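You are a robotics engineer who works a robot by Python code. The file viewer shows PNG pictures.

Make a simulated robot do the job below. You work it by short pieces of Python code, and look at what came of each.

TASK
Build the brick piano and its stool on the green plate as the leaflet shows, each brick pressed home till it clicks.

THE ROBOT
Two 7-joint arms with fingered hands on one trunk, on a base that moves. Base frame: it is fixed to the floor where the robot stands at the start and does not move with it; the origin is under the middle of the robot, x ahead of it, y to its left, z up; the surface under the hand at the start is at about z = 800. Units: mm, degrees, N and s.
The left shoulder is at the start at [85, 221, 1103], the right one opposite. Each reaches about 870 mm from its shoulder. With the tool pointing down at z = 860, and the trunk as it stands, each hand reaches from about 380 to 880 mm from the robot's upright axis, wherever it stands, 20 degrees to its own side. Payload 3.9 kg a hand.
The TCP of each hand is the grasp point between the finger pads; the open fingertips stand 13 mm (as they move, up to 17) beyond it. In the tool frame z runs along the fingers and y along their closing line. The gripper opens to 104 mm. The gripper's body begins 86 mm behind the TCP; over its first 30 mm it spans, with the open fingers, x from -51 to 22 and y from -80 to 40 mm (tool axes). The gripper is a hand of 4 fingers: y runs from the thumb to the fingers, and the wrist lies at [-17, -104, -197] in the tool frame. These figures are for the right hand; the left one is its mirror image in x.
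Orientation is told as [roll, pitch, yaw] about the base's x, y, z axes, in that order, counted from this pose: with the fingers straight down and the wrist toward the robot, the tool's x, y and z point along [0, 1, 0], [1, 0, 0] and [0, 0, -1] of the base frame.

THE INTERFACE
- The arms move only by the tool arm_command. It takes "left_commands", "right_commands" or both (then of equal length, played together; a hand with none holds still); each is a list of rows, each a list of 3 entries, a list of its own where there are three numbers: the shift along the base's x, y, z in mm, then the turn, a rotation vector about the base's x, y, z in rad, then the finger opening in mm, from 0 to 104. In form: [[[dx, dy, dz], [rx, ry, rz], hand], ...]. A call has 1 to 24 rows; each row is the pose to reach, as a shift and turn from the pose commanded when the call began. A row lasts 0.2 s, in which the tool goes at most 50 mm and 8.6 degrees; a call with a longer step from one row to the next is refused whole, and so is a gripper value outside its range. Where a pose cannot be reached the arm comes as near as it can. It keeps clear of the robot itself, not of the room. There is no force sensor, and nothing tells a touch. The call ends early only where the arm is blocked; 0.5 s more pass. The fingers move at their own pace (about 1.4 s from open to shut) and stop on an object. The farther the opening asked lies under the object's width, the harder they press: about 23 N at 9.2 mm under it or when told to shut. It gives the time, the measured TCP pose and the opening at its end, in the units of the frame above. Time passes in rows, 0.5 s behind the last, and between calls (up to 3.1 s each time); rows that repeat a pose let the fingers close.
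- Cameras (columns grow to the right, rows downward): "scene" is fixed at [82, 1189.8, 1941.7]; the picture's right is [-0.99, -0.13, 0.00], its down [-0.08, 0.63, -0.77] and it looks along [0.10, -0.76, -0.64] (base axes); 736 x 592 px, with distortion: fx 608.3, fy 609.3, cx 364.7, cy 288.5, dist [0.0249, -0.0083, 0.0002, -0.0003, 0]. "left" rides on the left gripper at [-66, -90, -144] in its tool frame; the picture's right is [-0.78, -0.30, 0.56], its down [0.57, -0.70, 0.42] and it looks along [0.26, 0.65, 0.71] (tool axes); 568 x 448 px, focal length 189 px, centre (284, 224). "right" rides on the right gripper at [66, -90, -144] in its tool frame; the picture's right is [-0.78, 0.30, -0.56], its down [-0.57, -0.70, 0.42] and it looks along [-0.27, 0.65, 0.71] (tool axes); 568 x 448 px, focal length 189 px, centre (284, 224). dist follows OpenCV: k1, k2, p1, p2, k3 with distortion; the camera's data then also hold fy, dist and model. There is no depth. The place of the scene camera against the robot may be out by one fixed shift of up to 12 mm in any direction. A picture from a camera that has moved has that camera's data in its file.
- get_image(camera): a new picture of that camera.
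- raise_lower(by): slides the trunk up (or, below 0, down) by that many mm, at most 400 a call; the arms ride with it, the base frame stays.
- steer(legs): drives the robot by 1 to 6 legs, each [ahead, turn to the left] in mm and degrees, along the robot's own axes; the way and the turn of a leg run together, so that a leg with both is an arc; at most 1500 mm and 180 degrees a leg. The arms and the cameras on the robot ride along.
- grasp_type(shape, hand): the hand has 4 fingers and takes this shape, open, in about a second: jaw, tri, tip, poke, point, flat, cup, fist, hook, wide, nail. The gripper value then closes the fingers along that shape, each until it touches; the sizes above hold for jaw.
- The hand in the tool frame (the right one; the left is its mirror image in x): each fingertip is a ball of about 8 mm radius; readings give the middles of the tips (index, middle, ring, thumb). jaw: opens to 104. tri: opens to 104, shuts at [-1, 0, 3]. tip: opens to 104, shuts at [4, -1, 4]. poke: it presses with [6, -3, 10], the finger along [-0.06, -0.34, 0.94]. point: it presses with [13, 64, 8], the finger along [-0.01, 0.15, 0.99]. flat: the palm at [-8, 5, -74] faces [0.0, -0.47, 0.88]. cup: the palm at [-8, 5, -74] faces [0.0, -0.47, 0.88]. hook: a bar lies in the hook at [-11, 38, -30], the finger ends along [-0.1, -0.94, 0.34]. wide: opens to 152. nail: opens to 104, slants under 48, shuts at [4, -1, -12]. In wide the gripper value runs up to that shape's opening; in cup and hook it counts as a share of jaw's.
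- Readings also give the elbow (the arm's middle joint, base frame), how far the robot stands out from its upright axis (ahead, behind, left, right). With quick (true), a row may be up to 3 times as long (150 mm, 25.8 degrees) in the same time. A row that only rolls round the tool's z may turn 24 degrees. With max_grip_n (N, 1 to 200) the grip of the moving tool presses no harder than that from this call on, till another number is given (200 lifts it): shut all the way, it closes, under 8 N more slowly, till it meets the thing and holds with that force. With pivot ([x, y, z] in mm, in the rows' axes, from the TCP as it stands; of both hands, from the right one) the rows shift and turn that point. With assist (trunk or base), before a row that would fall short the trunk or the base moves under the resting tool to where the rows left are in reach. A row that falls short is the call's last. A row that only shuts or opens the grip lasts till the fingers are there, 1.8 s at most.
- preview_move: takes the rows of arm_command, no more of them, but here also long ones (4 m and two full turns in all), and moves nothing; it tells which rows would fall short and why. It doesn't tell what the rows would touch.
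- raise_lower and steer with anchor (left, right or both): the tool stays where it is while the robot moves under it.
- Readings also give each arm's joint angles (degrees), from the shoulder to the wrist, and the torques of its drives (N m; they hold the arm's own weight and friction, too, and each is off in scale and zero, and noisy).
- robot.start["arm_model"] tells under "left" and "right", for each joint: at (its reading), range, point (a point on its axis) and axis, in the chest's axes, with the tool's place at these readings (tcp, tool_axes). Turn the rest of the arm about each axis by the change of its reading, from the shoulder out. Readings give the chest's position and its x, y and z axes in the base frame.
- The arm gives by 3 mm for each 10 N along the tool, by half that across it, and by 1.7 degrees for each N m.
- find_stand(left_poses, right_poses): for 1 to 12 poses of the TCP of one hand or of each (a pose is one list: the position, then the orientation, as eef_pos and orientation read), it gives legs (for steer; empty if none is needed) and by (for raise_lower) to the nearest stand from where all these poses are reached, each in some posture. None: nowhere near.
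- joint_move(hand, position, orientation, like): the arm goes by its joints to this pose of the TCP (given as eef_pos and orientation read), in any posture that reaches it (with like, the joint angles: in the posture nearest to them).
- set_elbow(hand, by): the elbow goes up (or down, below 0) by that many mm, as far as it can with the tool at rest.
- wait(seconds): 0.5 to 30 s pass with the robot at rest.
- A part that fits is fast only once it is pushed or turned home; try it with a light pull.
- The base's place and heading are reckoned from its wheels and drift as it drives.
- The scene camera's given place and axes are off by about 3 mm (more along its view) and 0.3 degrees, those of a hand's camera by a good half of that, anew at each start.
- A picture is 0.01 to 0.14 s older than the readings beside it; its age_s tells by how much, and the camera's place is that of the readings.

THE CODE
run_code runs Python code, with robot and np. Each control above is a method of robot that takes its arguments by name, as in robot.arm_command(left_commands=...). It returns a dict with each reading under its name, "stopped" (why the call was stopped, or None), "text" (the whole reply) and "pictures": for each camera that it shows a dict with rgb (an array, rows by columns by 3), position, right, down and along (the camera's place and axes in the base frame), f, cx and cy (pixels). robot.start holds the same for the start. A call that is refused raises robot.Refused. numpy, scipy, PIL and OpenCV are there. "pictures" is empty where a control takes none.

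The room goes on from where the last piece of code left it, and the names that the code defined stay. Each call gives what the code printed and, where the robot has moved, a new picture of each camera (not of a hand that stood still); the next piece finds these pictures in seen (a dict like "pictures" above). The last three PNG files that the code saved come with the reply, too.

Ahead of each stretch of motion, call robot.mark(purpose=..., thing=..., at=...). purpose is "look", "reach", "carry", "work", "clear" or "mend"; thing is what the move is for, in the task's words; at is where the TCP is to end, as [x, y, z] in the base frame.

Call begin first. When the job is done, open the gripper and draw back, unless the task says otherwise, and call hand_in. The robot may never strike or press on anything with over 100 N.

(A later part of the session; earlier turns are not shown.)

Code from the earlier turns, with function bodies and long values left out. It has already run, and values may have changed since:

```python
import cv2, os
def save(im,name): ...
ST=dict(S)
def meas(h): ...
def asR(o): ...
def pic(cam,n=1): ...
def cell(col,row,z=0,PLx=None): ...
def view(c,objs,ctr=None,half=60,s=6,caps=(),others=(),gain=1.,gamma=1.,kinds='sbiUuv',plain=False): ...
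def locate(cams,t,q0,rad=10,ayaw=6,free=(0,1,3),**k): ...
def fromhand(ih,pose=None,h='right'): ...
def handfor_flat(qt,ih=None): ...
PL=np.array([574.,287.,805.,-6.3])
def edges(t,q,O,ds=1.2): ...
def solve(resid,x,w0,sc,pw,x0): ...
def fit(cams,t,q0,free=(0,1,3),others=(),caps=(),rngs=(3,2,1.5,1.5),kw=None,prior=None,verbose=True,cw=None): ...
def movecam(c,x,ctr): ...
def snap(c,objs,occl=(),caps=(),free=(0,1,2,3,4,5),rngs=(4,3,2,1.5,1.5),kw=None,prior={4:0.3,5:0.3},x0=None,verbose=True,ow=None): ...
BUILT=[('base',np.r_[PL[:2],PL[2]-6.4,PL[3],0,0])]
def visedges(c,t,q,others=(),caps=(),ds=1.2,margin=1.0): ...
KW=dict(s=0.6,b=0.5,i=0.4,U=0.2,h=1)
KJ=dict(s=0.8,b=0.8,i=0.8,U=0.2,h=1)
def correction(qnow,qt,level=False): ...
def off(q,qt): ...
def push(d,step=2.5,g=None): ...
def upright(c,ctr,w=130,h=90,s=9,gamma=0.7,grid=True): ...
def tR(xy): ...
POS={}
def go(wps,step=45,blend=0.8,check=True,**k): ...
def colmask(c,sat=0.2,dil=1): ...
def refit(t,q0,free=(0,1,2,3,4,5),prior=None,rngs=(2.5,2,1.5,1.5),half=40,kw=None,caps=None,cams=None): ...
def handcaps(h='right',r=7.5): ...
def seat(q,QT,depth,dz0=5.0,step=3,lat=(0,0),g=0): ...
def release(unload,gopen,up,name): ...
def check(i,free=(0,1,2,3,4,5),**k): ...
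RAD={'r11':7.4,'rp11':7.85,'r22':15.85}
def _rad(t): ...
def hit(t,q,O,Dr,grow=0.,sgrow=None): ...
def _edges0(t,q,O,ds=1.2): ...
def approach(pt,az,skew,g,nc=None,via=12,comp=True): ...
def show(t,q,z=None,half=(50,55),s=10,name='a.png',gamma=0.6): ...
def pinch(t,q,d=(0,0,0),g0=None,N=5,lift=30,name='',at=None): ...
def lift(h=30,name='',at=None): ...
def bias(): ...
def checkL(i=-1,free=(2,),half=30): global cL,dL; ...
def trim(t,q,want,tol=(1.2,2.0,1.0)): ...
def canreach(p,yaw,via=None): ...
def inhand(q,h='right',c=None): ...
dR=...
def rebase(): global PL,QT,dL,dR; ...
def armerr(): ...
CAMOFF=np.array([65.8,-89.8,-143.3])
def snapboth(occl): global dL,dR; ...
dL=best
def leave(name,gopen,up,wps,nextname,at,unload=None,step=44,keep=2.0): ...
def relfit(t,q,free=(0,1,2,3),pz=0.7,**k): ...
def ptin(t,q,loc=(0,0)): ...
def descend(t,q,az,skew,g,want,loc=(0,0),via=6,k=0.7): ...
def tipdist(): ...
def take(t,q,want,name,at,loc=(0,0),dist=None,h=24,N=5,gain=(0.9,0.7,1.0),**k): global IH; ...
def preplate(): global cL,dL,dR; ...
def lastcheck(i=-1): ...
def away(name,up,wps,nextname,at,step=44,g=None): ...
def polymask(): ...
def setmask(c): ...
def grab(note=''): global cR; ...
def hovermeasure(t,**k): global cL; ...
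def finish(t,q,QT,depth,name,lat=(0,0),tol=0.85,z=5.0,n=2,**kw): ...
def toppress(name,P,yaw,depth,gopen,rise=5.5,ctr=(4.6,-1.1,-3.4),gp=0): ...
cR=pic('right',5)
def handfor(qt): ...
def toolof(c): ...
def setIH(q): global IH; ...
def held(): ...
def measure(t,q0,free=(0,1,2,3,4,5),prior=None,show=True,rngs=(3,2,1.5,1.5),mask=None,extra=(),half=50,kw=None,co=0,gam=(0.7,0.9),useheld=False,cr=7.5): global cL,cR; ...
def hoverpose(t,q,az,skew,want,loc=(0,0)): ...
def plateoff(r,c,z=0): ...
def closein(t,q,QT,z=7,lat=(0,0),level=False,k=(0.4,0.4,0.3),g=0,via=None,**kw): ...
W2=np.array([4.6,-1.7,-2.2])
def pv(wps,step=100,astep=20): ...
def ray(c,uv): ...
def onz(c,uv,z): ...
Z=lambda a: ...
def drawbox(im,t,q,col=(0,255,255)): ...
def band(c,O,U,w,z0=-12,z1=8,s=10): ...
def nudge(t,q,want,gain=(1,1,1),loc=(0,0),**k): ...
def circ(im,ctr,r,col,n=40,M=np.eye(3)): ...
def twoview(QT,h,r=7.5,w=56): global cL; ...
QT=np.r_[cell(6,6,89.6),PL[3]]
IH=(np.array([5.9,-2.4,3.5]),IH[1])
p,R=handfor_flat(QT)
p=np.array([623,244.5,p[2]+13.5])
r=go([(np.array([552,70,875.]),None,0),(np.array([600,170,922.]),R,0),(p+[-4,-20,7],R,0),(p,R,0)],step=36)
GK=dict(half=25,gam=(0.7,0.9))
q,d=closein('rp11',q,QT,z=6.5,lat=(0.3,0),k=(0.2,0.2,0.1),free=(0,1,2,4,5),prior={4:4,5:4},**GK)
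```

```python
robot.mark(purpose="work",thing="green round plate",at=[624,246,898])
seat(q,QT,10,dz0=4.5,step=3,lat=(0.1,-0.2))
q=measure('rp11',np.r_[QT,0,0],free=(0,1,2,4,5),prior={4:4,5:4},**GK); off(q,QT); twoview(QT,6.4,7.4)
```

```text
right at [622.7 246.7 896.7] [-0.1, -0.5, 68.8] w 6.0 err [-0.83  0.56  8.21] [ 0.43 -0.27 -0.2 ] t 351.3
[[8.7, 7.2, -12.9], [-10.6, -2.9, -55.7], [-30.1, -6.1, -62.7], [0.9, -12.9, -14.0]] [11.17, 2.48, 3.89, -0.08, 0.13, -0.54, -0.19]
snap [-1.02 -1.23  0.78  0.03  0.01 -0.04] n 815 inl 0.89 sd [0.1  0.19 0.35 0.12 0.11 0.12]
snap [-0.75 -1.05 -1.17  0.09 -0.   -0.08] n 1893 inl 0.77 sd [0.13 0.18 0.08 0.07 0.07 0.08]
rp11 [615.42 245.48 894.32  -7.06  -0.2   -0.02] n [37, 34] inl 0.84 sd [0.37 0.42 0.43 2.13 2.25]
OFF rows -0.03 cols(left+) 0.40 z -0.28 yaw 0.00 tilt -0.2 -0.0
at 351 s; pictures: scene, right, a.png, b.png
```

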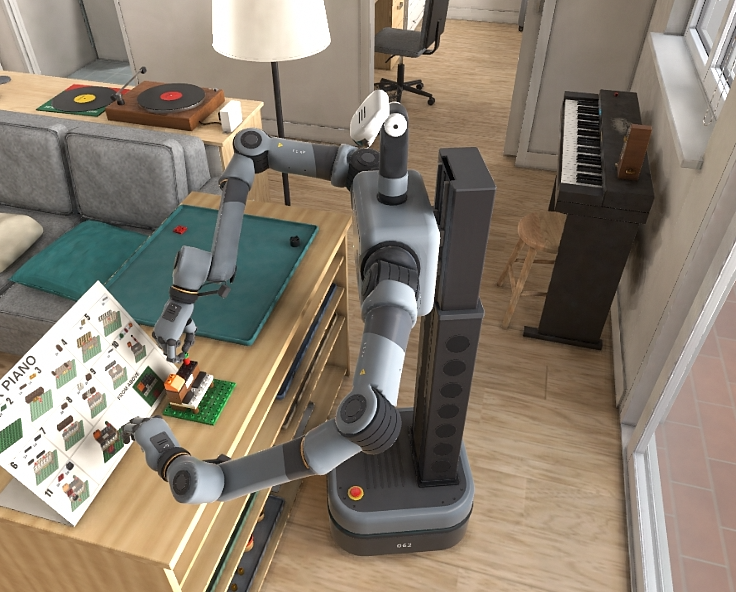

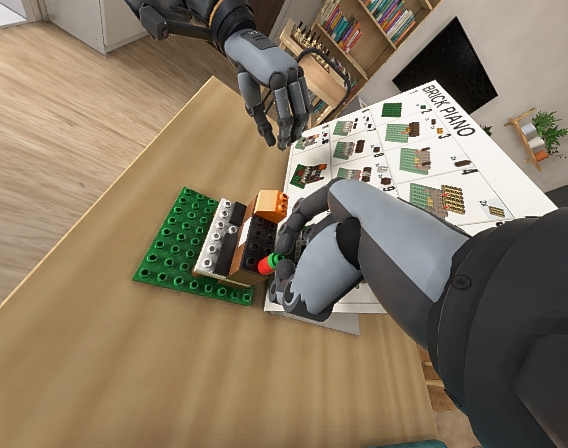

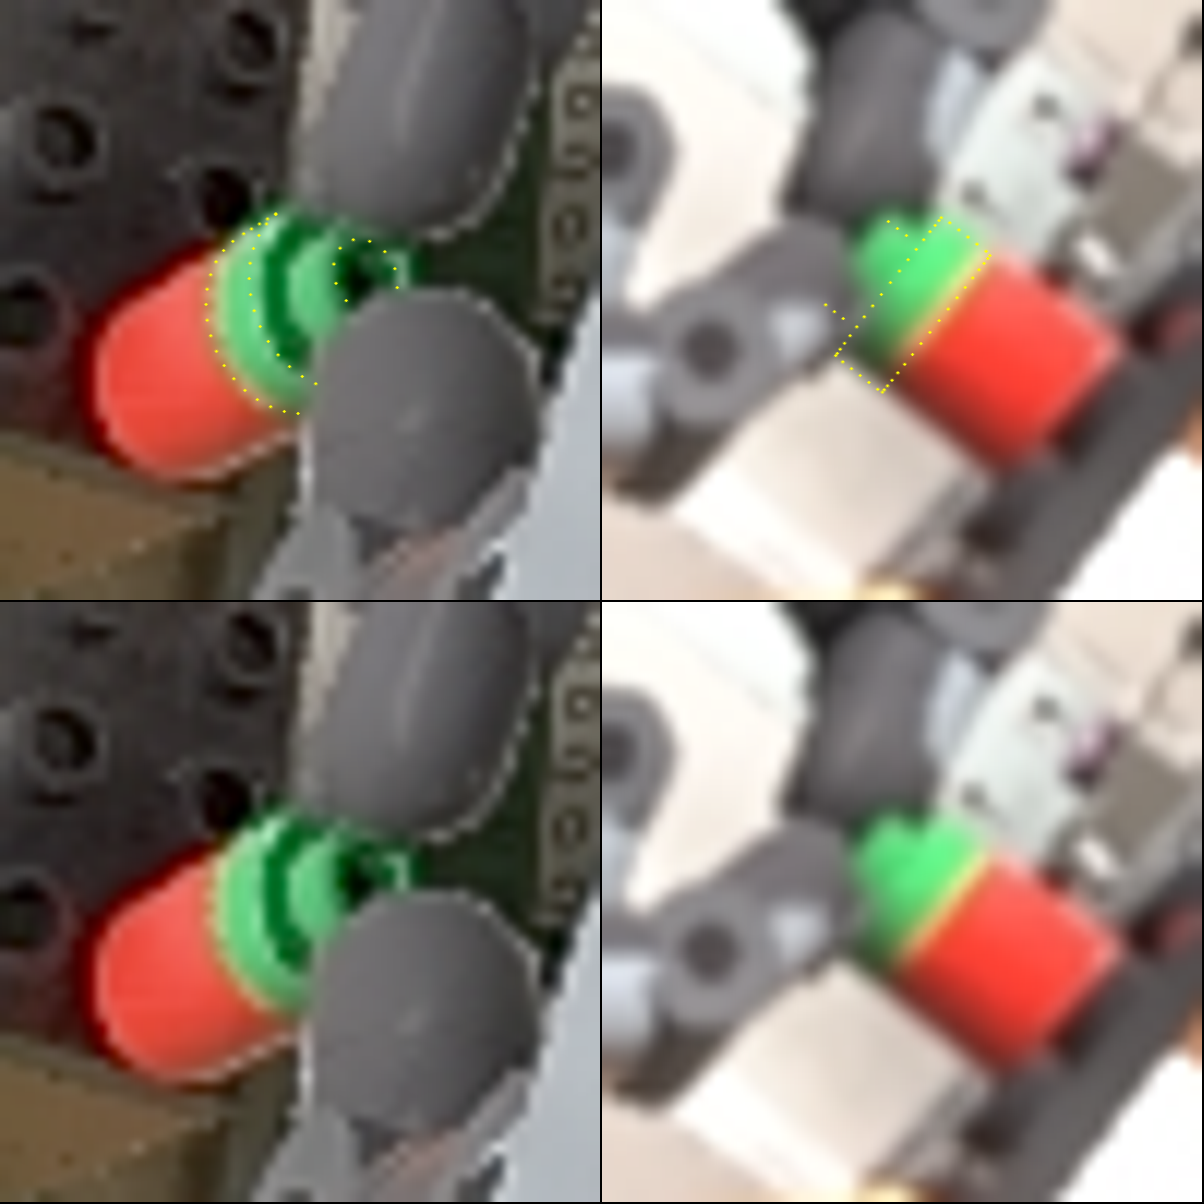

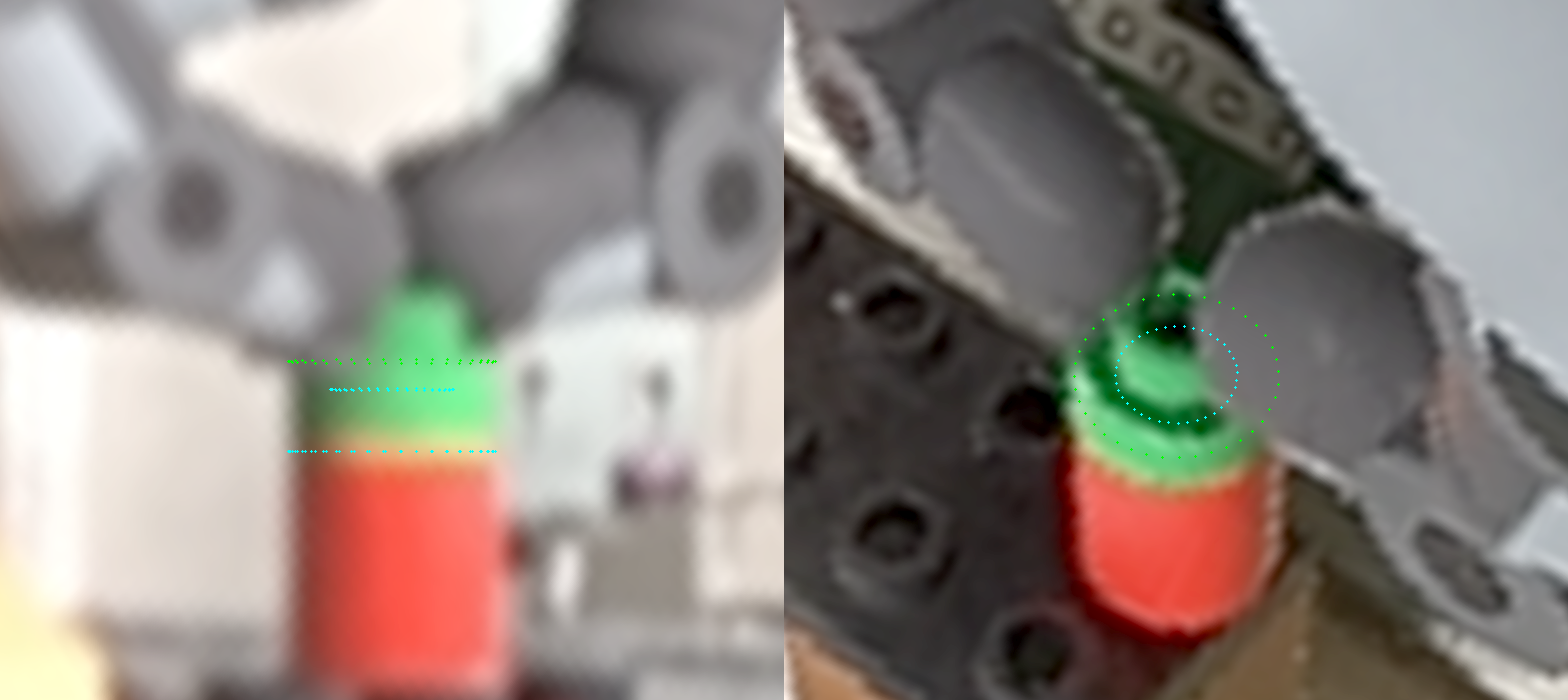

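```python
BUILT.append(('rp11',np.r_[QT,0,0]))
pm,Rm=meas('right'); pm=pm+dR['x'][:3]
a=np.ascontiguousarray(upright(dL,pm+[10,10,40],w=170,h=130,s=7,gamma=0.8))
T=np.array(ST['right_fingertips'])
for t_ in T: cv2.circle(a,tuple(np.round(upright.fw(pm+Rm@t_)).astype(int)),56,(255,0,0),1)
for x in (-11,-30):
    for y in (0,20,40,60):
        for z in (-30,-50,-70):
            u=tuple(np.round(upright.fw(pm+Rm@[x,y,z])).astype(int)); cv2.circle(a,u,3,(0,255,0) if x==-11 else (0,0,255),-1); cv2.putText(a,'%d,%d'%(y,z),u,0,0.4,(0,120,0) if x==-11 else (0,0,255),1)
save(a,'a.png')
cS=pic('scene',5)
save(view(cS,[],ctr=pm+[0,0,40],half=50,s=10,gamma=0.7),'b.png')
```

```text
at 351 s; pictures: a.png, b.png
```

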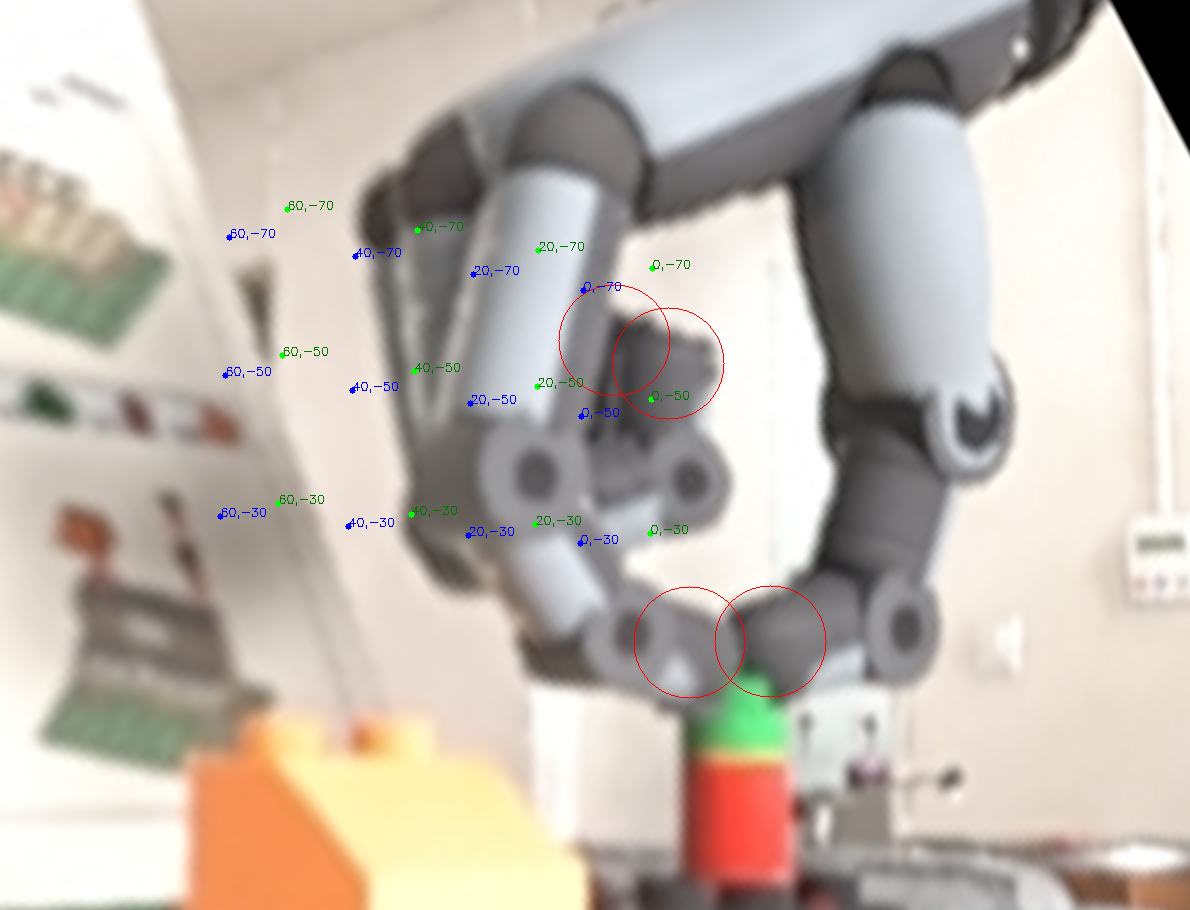

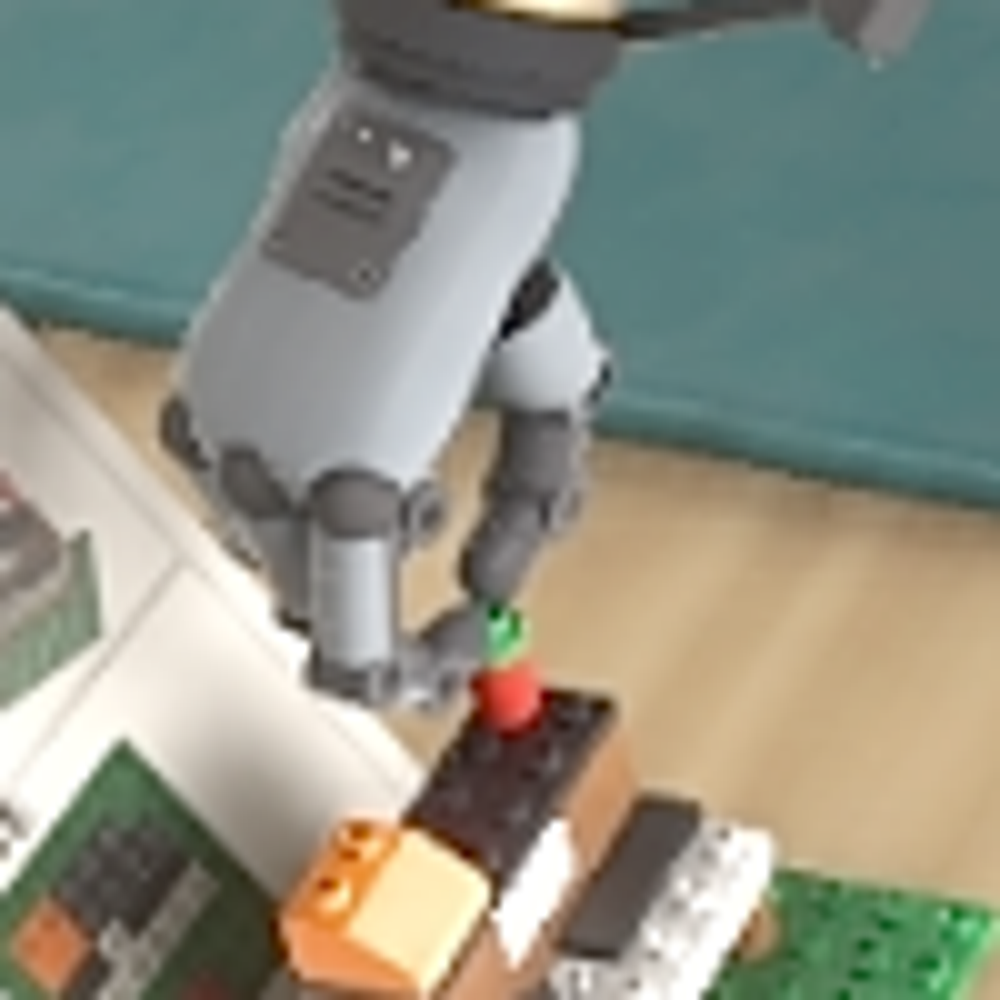

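```python
def synth(p,yaw):
    Rm=meas('right')[1]; R=asR(yaw); D=R@Rm.T; c=dict(cR); c['position']=np.array(p)+R@CAMOFF
    for k in ('right','down','along'): c[k]=D@np.array(cR[k])
    return c
def bp(c,uv,z):
    d=np.array(c['along'])+np.array(c['right'])*(uv[0]-c['cx'])/c['f']+np.array(c['down'])*(uv[1]-c['cy'])/c['f']
    return c['position']+d*(z-c['position'][2])/d[2]
for p,pts in (((568.2,-377.5,822.3),[(182,196),(203,194),(209,214),(188,215)]),((569.2,-376.4,847.9),[(176,213),(196,211),(201,226),(181,228)])):
    c=synth(p,66.1); P=np.array([bp(c,u,830.6) for u in pts]); print(P[:,:2],P.mean(0))
    print([round(np.degrees(np.arctan2(*(P[(i+1)%4]-P[i])[1::-1]))%90,1) for i in range(4)])
for az in (80,90,100):
    p,R=hoverpose('r22',np.r_[486.7,-344.8,807,0,0,0],az,16.3,W2)
    wps=[(np.array([620,240,925.]),asR(69),20),(np.array([606,150,925.]),asR(69),28),(p+[10,40,50],R,28),(p+[0,0,14],R,28),(p,R,28)]
    print(az,p,pv(wps))
```

```text
[[ 474.55 -342.5 ]
 [ 488.46 -335.06]
 [ 495.59 -351.87]
 [ 481.44 -357.16]] [ 485.01 -346.65  830.6 ]
[np.float64(28.2), np.float64(23.0), np.float64(20.5), np.float64(25.2)]
[[ 475.13 -342.53]
 [ 489.81 -335.75]
 [ 496.3  -349.4 ]
 [ 481.48 -355.22]] [ 485.68 -345.72  830.6 ]
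[np.float64(24.8), np.float64(25.4), np.float64(21.4), np.float64(26.6)]
80 [ 491.58 -345.31  824.  ] every row is in reach
90 [ 491.59 -344.46  824.  ] every row is in reach
100 [ 491.46 -343.62  824.  ] every row is in reach
at 351 s; pictures: scene
```

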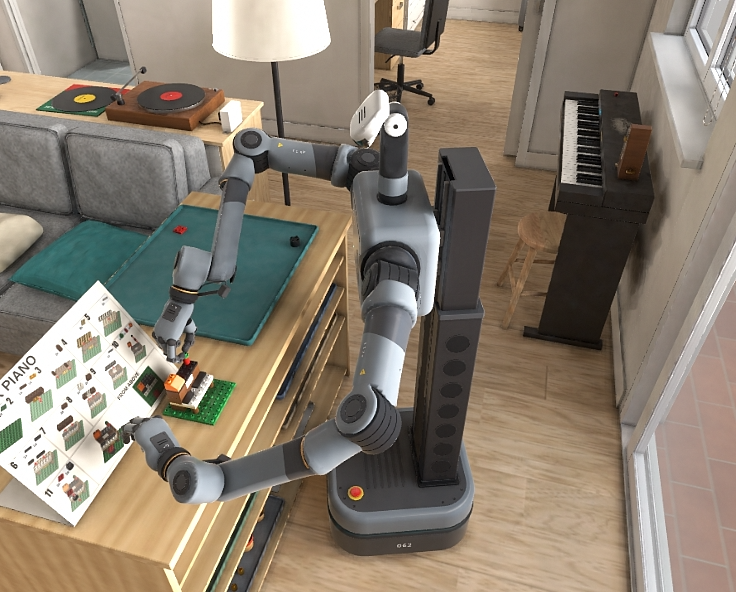

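```python
POS['k22']=np.array([486.2,-345.6,807,24,0,0.])
QS=np.r_[cell(3.5,0.5,0),PL[3]]; print(QS)
for az in (114,110,118,24,20,28):
    p,R=hoverpose('r22',POS['k22'],az,16.3,W2)
    wps=[(np.array([620,240,925.]),asR(69),20),(np.array([606,150,925.]),asR(69),28),(p+[10,40,50],R,28),(p+[0,0,14],R,28),(p,R,28)]
    print(az,p,pv(wps))
    wps+= [(p+[0,0,40],R,0),(np.array([520,200,870.]),asR(67),0),(QS[:3]+[5,0,16],asR(67),0)]
    print('   back',pv(wps))
```

```text
[532.99 295.59 805.    -7.06]
114 [ 490.53 -343.3   824.  ] every row is in reach
   back right hand would fall short: row 11, 12, 13, 14 (row 11: joint 2, 4 at its end (1 is at the shoulder); short by 61.0 mm and 4.0 degrees; another posture of the arm reaches the last pose; with assist the robot looks for a place from which the rows are in reach)
110 [ 490.68 -343.61  824.  ] every row is in reach
   back right hand would fall short: row 11, 12, 13, 14 (row 11: joint 2, 4 at its end (1 is at the shoulder); short by 68.0 mm and 3.0 degrees; another posture of the arm reaches the last pose; with assist the robot looks for a place from which the rows are in reach)
118 [ 490.36 -343.    824.  ] every row is in reach
   back right hand would fall short: row 12, 13, 14 (row 12: joint 1, 2 at its end (1 is at the shoulder); short by 71.0 mm and 4.0 degrees; another posture of the arm reaches the last pose; with assist the robot looks for a place from which the rows are in reach)
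24 [ 488.5  -349.93  824.  ] right hand would fall short: row 4, 5, 6, 7 (row 4: the arm would meet the robot's body; short by 27.0 mm and 3.0 degrees; another posture of the arm reaches the last pose; with assist the robot looks for a place from which the rows are in reach)
   back right hand would fall short: row 4, 5, 6, 7, 8, 9, 10, 11 (row 4: the arm would meet the robot's body; short by 35.0 mm and 5.0 degrees; another posture of the arm reaches the last pose; with assist the robot looks for a place from which the rows are in reach)
20 [ 488.19 -350.08  824.  ] right hand would fall short: row 4, 5, 6, 7 (row 4: the arm would meet the robot's body; short by 29.0 mm and 4.0 degrees; another posture of the arm reaches the last pose; with assist the robot looks for a place from which the rows are in reach)
   back right hand would fall short: row 4, 5, 6, 7, 8, 9, 10, 11 (row 4: the arm would meet the robot's body; short by 37.0 mm and 5.0 degrees; another posture of the arm reaches the last pose; with assist the robot looks for a place from which the rows are in reach)
28 [ 488.8  -349.76  824.  ] right hand would fall short: row 4, 5, 6, 7 (row 4: the arm would meet the robot's body; short by 26.0 mm and 3.0 degrees; another posture of the arm reaches the last pose; with assist the robot looks for a place from which the rows are in reach)
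   back right hand would fall short: row 4, 5, 6, 7, 8, 9, 10, 11 (row 4: the arm would meet the robot's body; short by 34.0 mm and 4.0 degrees; another posture of the arm reaches the last pose; with assist the robot looks for a place from which the rows are in reach)
at 351 s; pictures: scene
```

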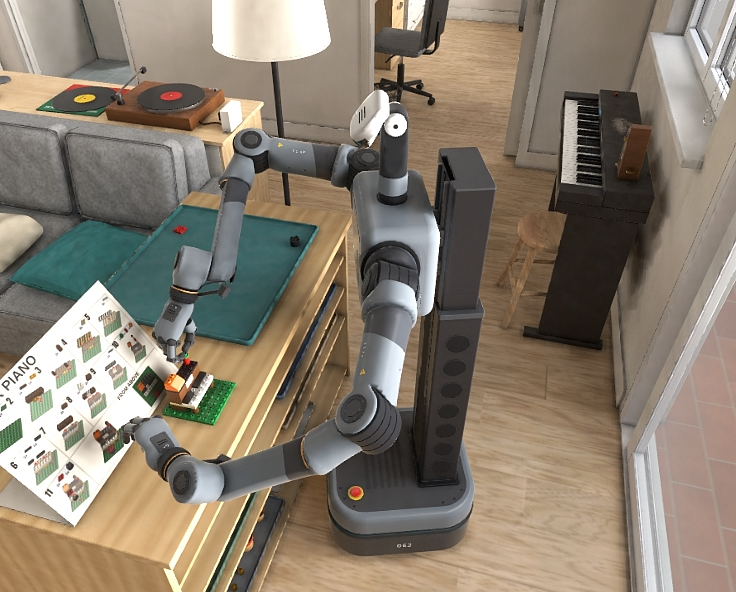

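```python
p,R=hoverpose('r22',POS['k22'],114,16.3,W2)
out=[(np.array([620,240,925.]),asR(69),20),(np.array([606,150,925.]),asR(69),28),(p+[20,50,50],R,28),(p,R,28),(p+[0,0,30],R,0)]
E=(QS[:3]+[5,0,16],asR(67),0)
for name,mid in dict(
  a=[(np.array([600,-150,880.]),asR(75),0),(np.array([600,60,890.]),asR(67),0),(np.array([535,220,870.]),asR(67),0)],
  b=[(np.array([640,-200,880.]),asR(67),0),(np.array([620,60,890.]),asR(67),0),(np.array([535,220,870.]),asR(67),0)],
  c=[(np.array([560,-250,880.]),asR(67),0),(np.array([580,60,890.]),asR(67),0),(np.array([535,220,870.]),asR(67),0)],
  d=[(np.array([560,-250,880.]),asR(50),0),(np.array([580,60,890.]),asR(50),0),(np.array([535,220,870.]),asR(67),0)],
  e=[(np.array([560,-100,880.]),asR(67),0),(np.array([535,220,870.]),asR(67),0)]).items():
    print(name,pv(out+mid+[E]))
print('direct',pv([(np.array([620,240,925.]),asR(69),20),(np.array([535,220,900.]),asR(67),0),E]))
```

```text
a every row is in reach
b every row is in reach
c every row is in reach
d right hand would fall short: row 11, 12, 13, 14, 15 (row 11: joint 2, 5 at its end (1 is at the shoulder); short by 64.0 mm and 0.0 degrees; another posture of the arm reaches the last pose; with assist the robot looks for a place from which the rows are in re
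e every row is in reach
direct every row is in reach
at 351 s; pictures: scene
```

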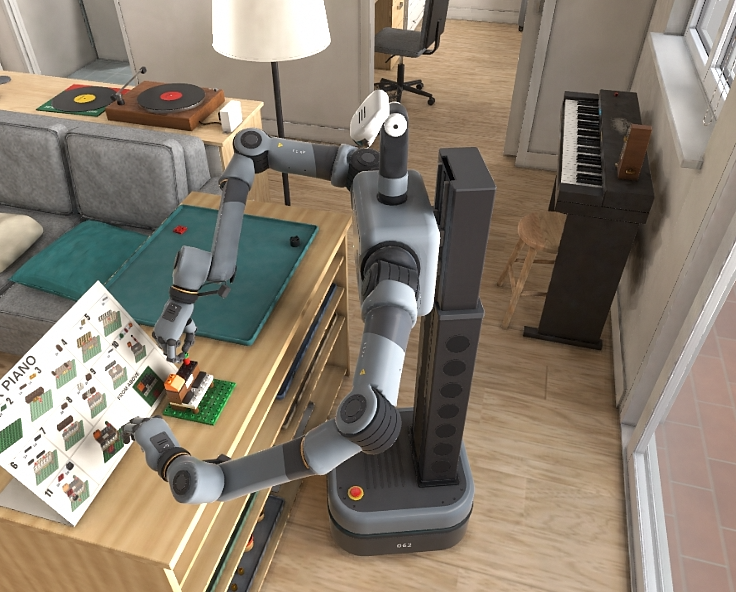

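```python
p,R=hoverpose('r22',POS['k22'],114,16.3,W2)
wps=[(np.array([616,215,922.]),asR(69),20),(np.array([604,140,922.]),asR(70),28),(p+[12,45,48],R,28),(p+[0,0,14],R,28)]
r=leave("green round plate",17,15,wps,"black round brick",p,keep=3); assert r is not None
MASKMODE='poly'
grab(); q=locate([cR],'r22',POS['k22'],8,0,caps=handcaps(),free=(0,1,3)); q=relfit('r22',q)
show('r22',q,half=(40,45),s=10,gamma=0.5); print(ptin('r22',q))
preplate()
```

```text
right at [622.1 244.7 913.8] [-0.1, 0.1, 68.9] w 16.8 err [-1.43 -1.44  1.1 ] [-0.13 -0.06 -0.1 ] t 353.2
right at [ 488.  -343.6  838.3] [0.1, 0.0, 97.5] w 27.9 err [-2.53 -0.3   0.3 ] [-0.01  0.1  -0.2 ] t 356.8
[[9.4, 21.9, -11.9], [-10.3, -4.2, -45.4], [-30.4, -7.4, -54.5], [0.8, -22.6, -13.4]] [90.9, 126.6, -121.5, 121.4, 134.2, -60.5, -100.0]
r22 [ 485.25 -344.99  807.     25.65    0.      0.  ] n [104] inl 0.68 sd [0.28 0.28 1.57]
r22 [ 485.28 -344.97  806.96   25.66    0.      0.  ] n [103] inl 0.64 sd [0.32 0.39 0.46 1.63]
[ 1.95 -2.02 11.03]
snap [ 0.39 -2.04 -1.81  0.08 -0.01 -0.02] n 1939 inl 0.78 sd [0.13 0.18 0.07 0.08 0.07 0.08]
PL [578.75 290.79 805.    -7.24]
at 357 s; pictures: scene, right, a.png
```

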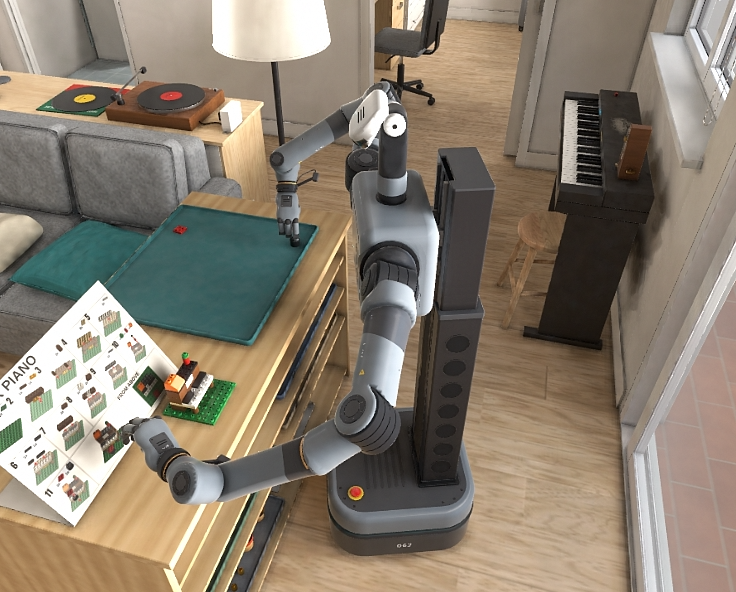

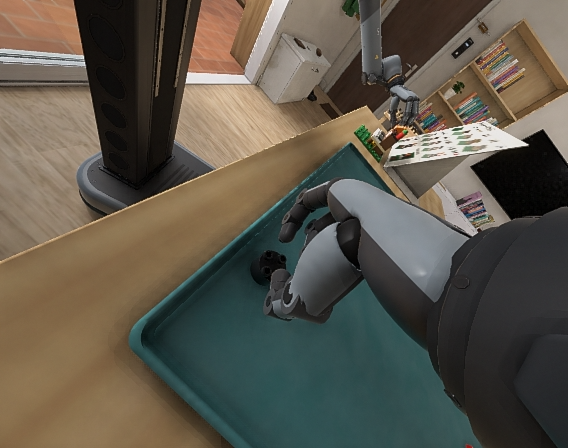

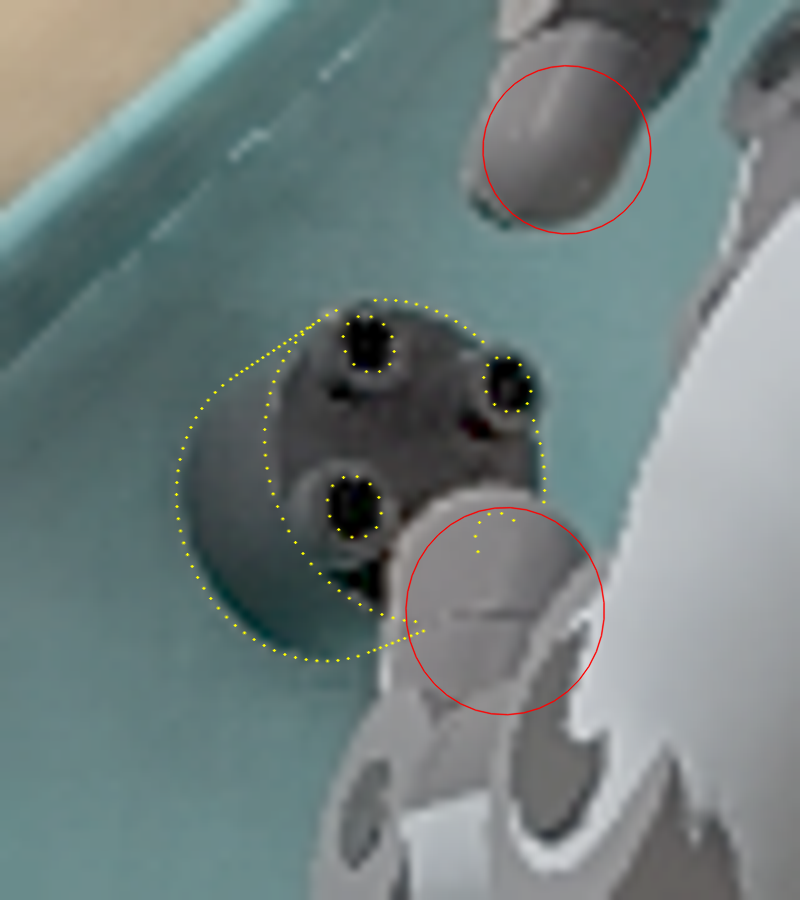

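```python
RAD['r22']=15.35
q=relfit('r22',q)
q=descend('r22',q,q[3]+90,16.3,28,W2,via=7,k=0.4)
show('r22',q,half=(40,45),s=10,gamma=0.5)
QT=np.r_[cell(3.5,0.5,0),PL[3]]; print(QT)
```

```text
r22 [ 485.29 -345.01  807.     25.65    0.      0.  ] n [99] inl 0.82 sd [0.31 0.37 0.46 1.61]
right at [ 491.  -343.4  824.6] [0.1, 0.1, 99.5] w 27.9 err [-0.9  -0.29 -0.11] [-0.12  0.08  0.15] t 357.8
[[9.4, 21.9, -11.9], [-10.3, -4.2, -45.4], [-30.4, -7.4, -54.5], [0.8, -22.6, -13.4]]
r22 [ 485.76 -345.92  807.01   24.47    0.      0.  ] n [103] inl 0.83 sd [0.27 0.38 0.45 1.55]
top point in hand [ 5.29 -1.81 -0.67] want [ 4.6 -1.7 -2.2] armerr [-1.06 -0.22  0.35]
[531.13 296.84 805.    -7.24]
at 358 s; pictures: scene, right, a.png
```

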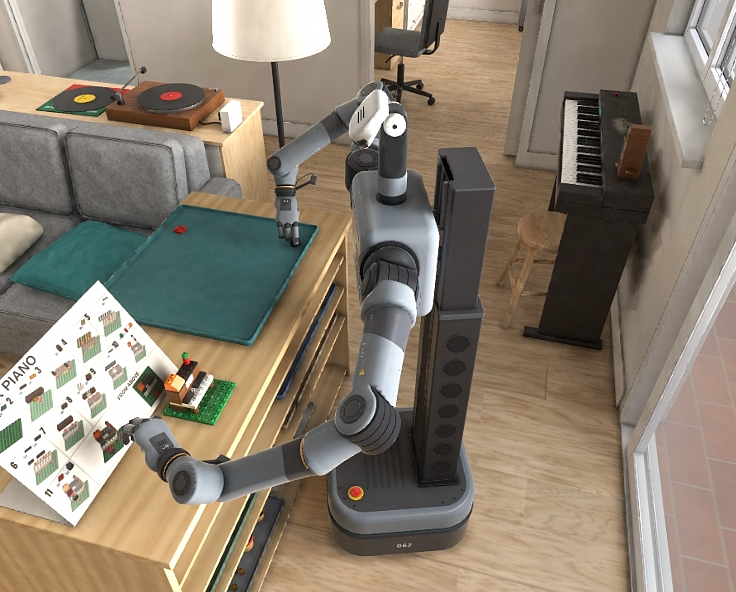

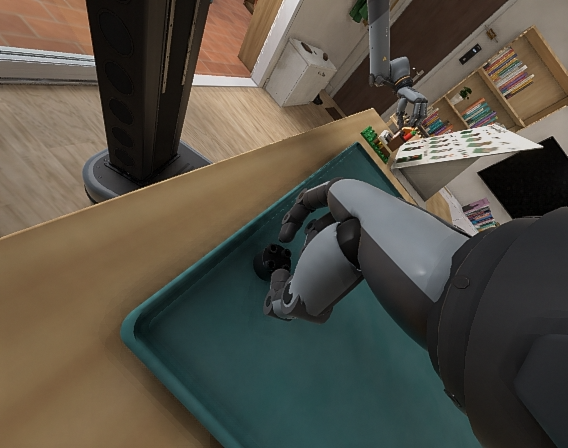

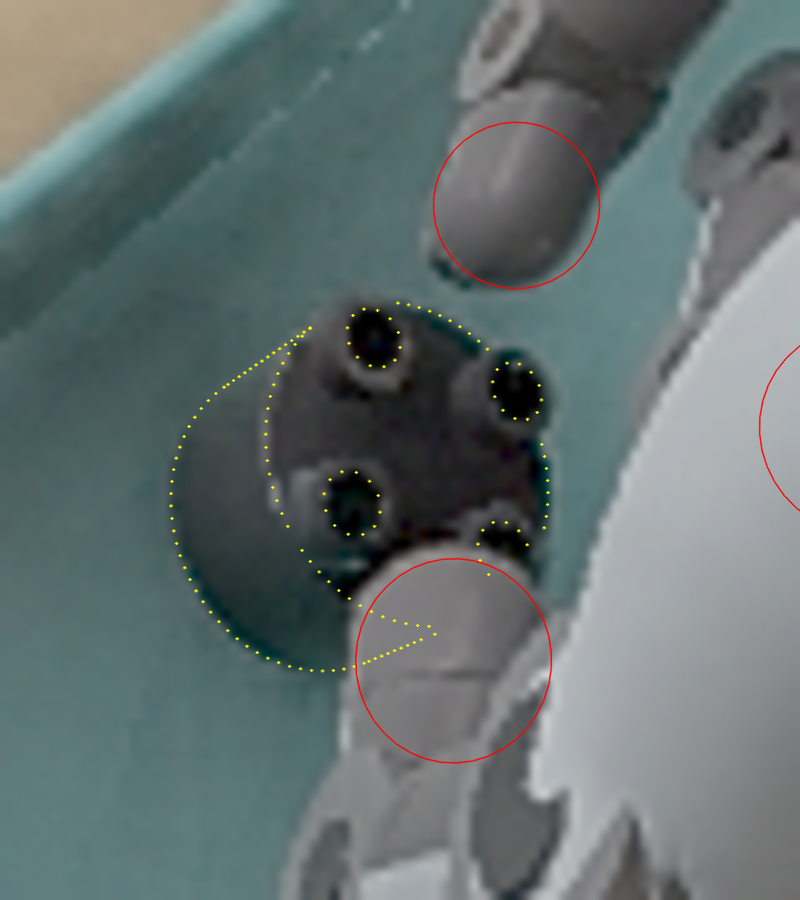

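```python
q=take('r22',q,W2,"black round brick",QT[:3]+[5,0,16],dist=(30,38),gain=(0.8,0.6,0.75),h=24)
show('r22',q,half=(40,45),s=10,gamma=0.5)
```

```text
trim [-0.53 -0.16 -1.15]
right at [ 489.2 -342.8  824.1] [0.1, 0.1, 99.5] w 14.9 err [-2.17  0.47  0.54] [-0.12  0.08  0.15] t 359.3
[[8.1, 12.9, -11.6], [-11.1, -3.3, -50.9], [-29.7, -6.4, -58.9], [-1.0, -17.9, -13.4]] [4.3, 1.03, 7.72, -0.77, -0.07, -0.3, -0.03]
tip distance 32.1
r22 [ 485.05 -345.24  807.03   24.01   -0.     -0.04] n [83] inl 0.68 sd [0.45 0.48 0.46 2.47 0.63 0.62]
top point in hand [ 4.06 -1.64 -1.3 ]
right at [ 490.5 -342.7  847.3] [0.1, 0.1, 99.5] w 13.5 err [-0.87  0.57 -0.26] [-0.12  0.08  0.15] t 360.4
[[8.1, 12.9, -11.6], [-10.9, -3.4, -53.8], [-30.0, -4.6, -60.0], [-0.3, -18.8, -12.8]]
tip distance 32.8
r22 [ 486.29 -345.5   829.43   26.68    0.29   -0.15] n [94] inl 0.72 sd [0.7  0.67 0.65 2.28 1.71 1.61]
top point in hand [ 4.2  -2.19 -0.99]
at 360 s; pictures: scene, right, a.png
```

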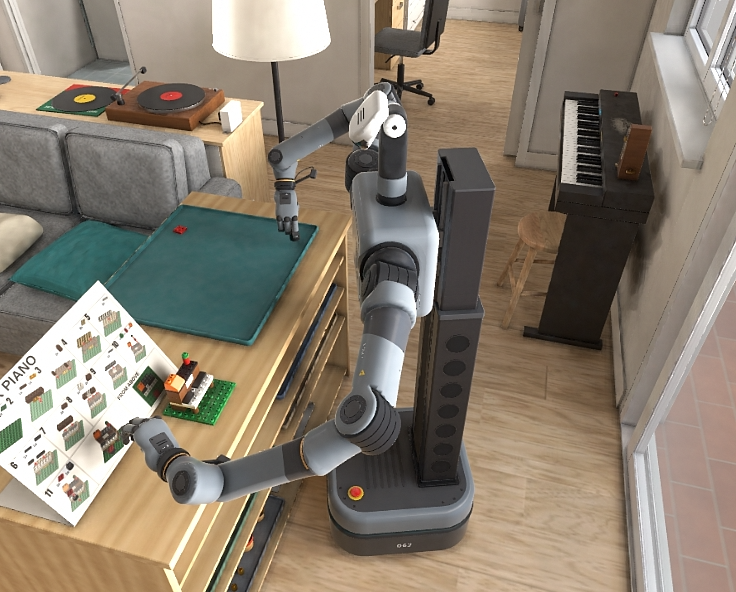

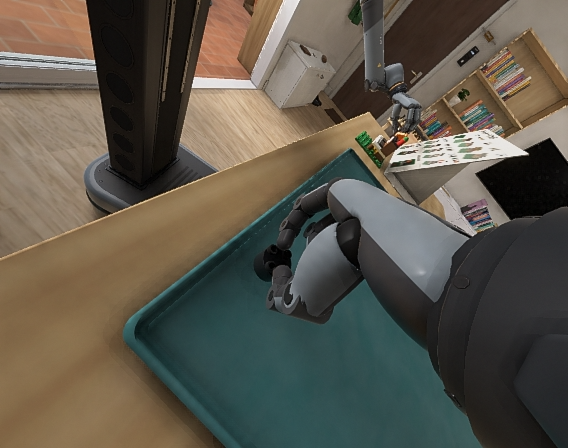

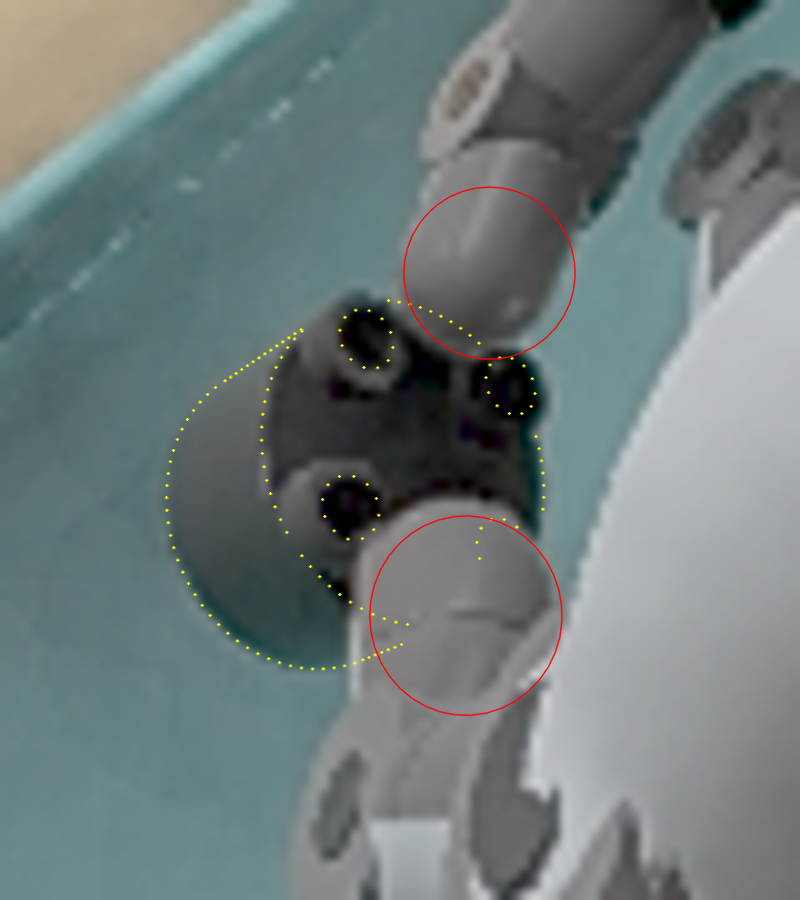

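```python
q[3]=25.6; IH=inhand(q); IH=(np.array([4.3,-2.0,17.8]),IH[1])
p,R=handfor_flat(QT); p=p+np.array([1.0,-0.5,0]); print(p,R[:,1])
wps=[(np.array([520,-270,868.]),asR(88),0),(np.array([568,-100,875.]),asR(68),0),(np.array([562,60,875.]),R,0),(p+plateoff(-8,-100,42),R,0),(p+plateoff(-3,-22,22),R,0),(p+plateoff(0,0,14),R,0)]
r=go(wps,step=40); assert r is not None
KK2=dict(half=35,gam=(0.5,0.7))
q=hovermeasure('r22',**KK2)
```

```text
[536.87 296.47 822.8 ] [0.4  0.92 0.  ]
right at [535.8 295.1 838. ] [0.1, 0.0, 66.6] w 12.7 err [-1.07 -1.37  1.2 ] [ 0.04  0.09 -0.06] t 364.6
[[7.6, 12.3, -11.1], [-11.1, -3.2, -55.3], [-30.4, -6.2, -62.7], [-0.3, -18.8, -12.8]] [82.5, 24.6, -95.0, 102.1, 45.6, -44.3, 60.6]
snap [-1.74 -0.79 -0.33 -0.16 -0.   -0.02] n 214 inl 0.93 sd [0.31 0.17 0.42 0.15 0.12 0.13]
snap [-1.43 -0.93 -1.78 -0.09  0.01 -0.1 ] n 1735 inl 0.80 sd [0.14 0.18 0.08 0.09 0.08 0.09]
snap [-1.74 -0.79 -0.33 -0.16 -0.   -0.02] n 213 inl 0.94 sd [0.31 0.17 0.42 0.15 0.12 0.13]
snap [-1.42 -0.96 -1.78 -0.09  0.01 -0.1 ] n 1737 inl 0.81 sd [0.14 0.18 0.08 0.09 0.08 0.08]
r22 [526.74 295.61 818.86  -5.23  -0.85   2.75] n [106, 92] inl 0.64 sd [0.2  0.32 0.23 1.74 0.91 0.81]
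OFF rows -4.20 cols(left+) -1.77 z 13.86 yaw 2.01 tilt -0.9 2.8
armerr [-1.61 -0.43  1.09]
at 365 s; pictures: scene, right, a.png
```

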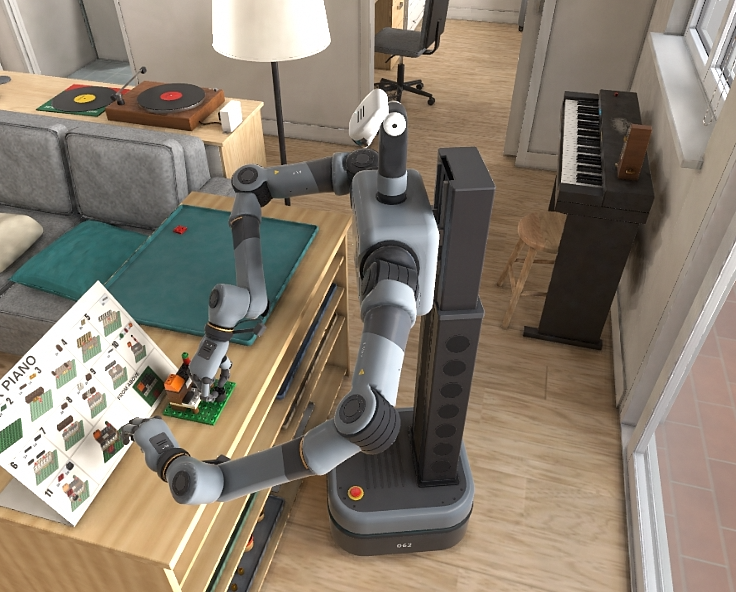

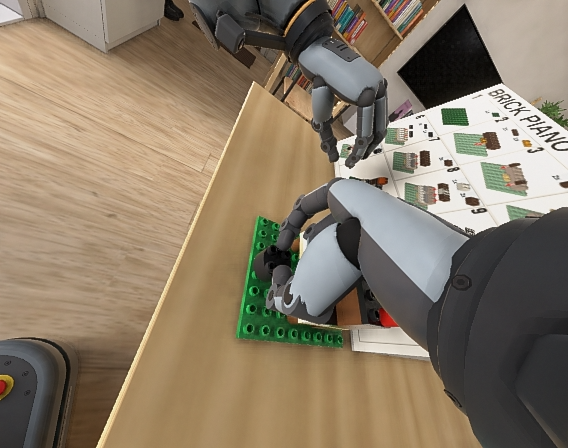

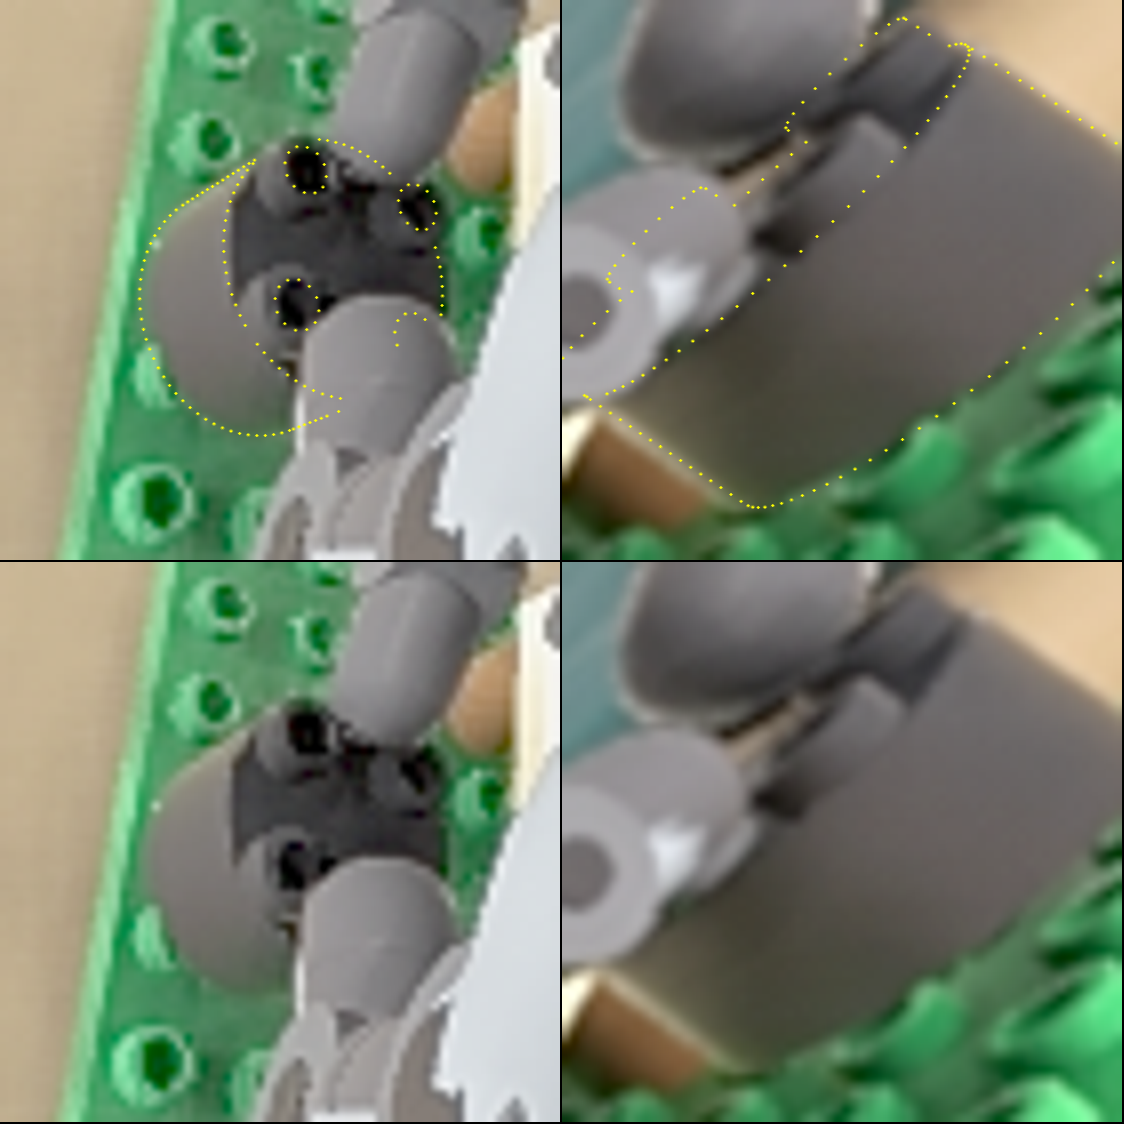

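```python
a=np.ascontiguousarray(upright(dL,QT[:3]+[28,-4,48],w=150,h=120,s=8,gamma=0.7))
save(a,'a.png')
grab(); save(view(cR,[('r22',q)],half=(70,70),s=7,gamma=0.6,kinds=''),'b.png')
# yaw from the stud holes alone
for kw in (dict(h=1,s=0,b=0,i=0,U=0,u=0,v=0),):
    try:
        qq=fit([dR],'r22',q,free=(0,1,3),caps=handcaps(),kw=kw,rngs=(1.5,1.5,1)); off(qq,QT)
    except Exception as e: print(e)
print(KJ,KW)
```

```text
r22 [527.   295.71 818.86  -4.85  -0.85   2.75] n [32] inl 0.72 sd [0.33 0.37 1.84]
OFF rows -3.96 cols(left+) -1.64 z 13.86 yaw 2.39 tilt -0.9 2.8
{'s': 0.8, 'b': 0.8, 'i': 0.8, 'U': 0.2, 'h': 1} {'s': 0.6, 'b': 0.5, 'i': 0.4, 'U': 0.2, 'h': 1}
at 365 s; pictures: a.png, b.png
```

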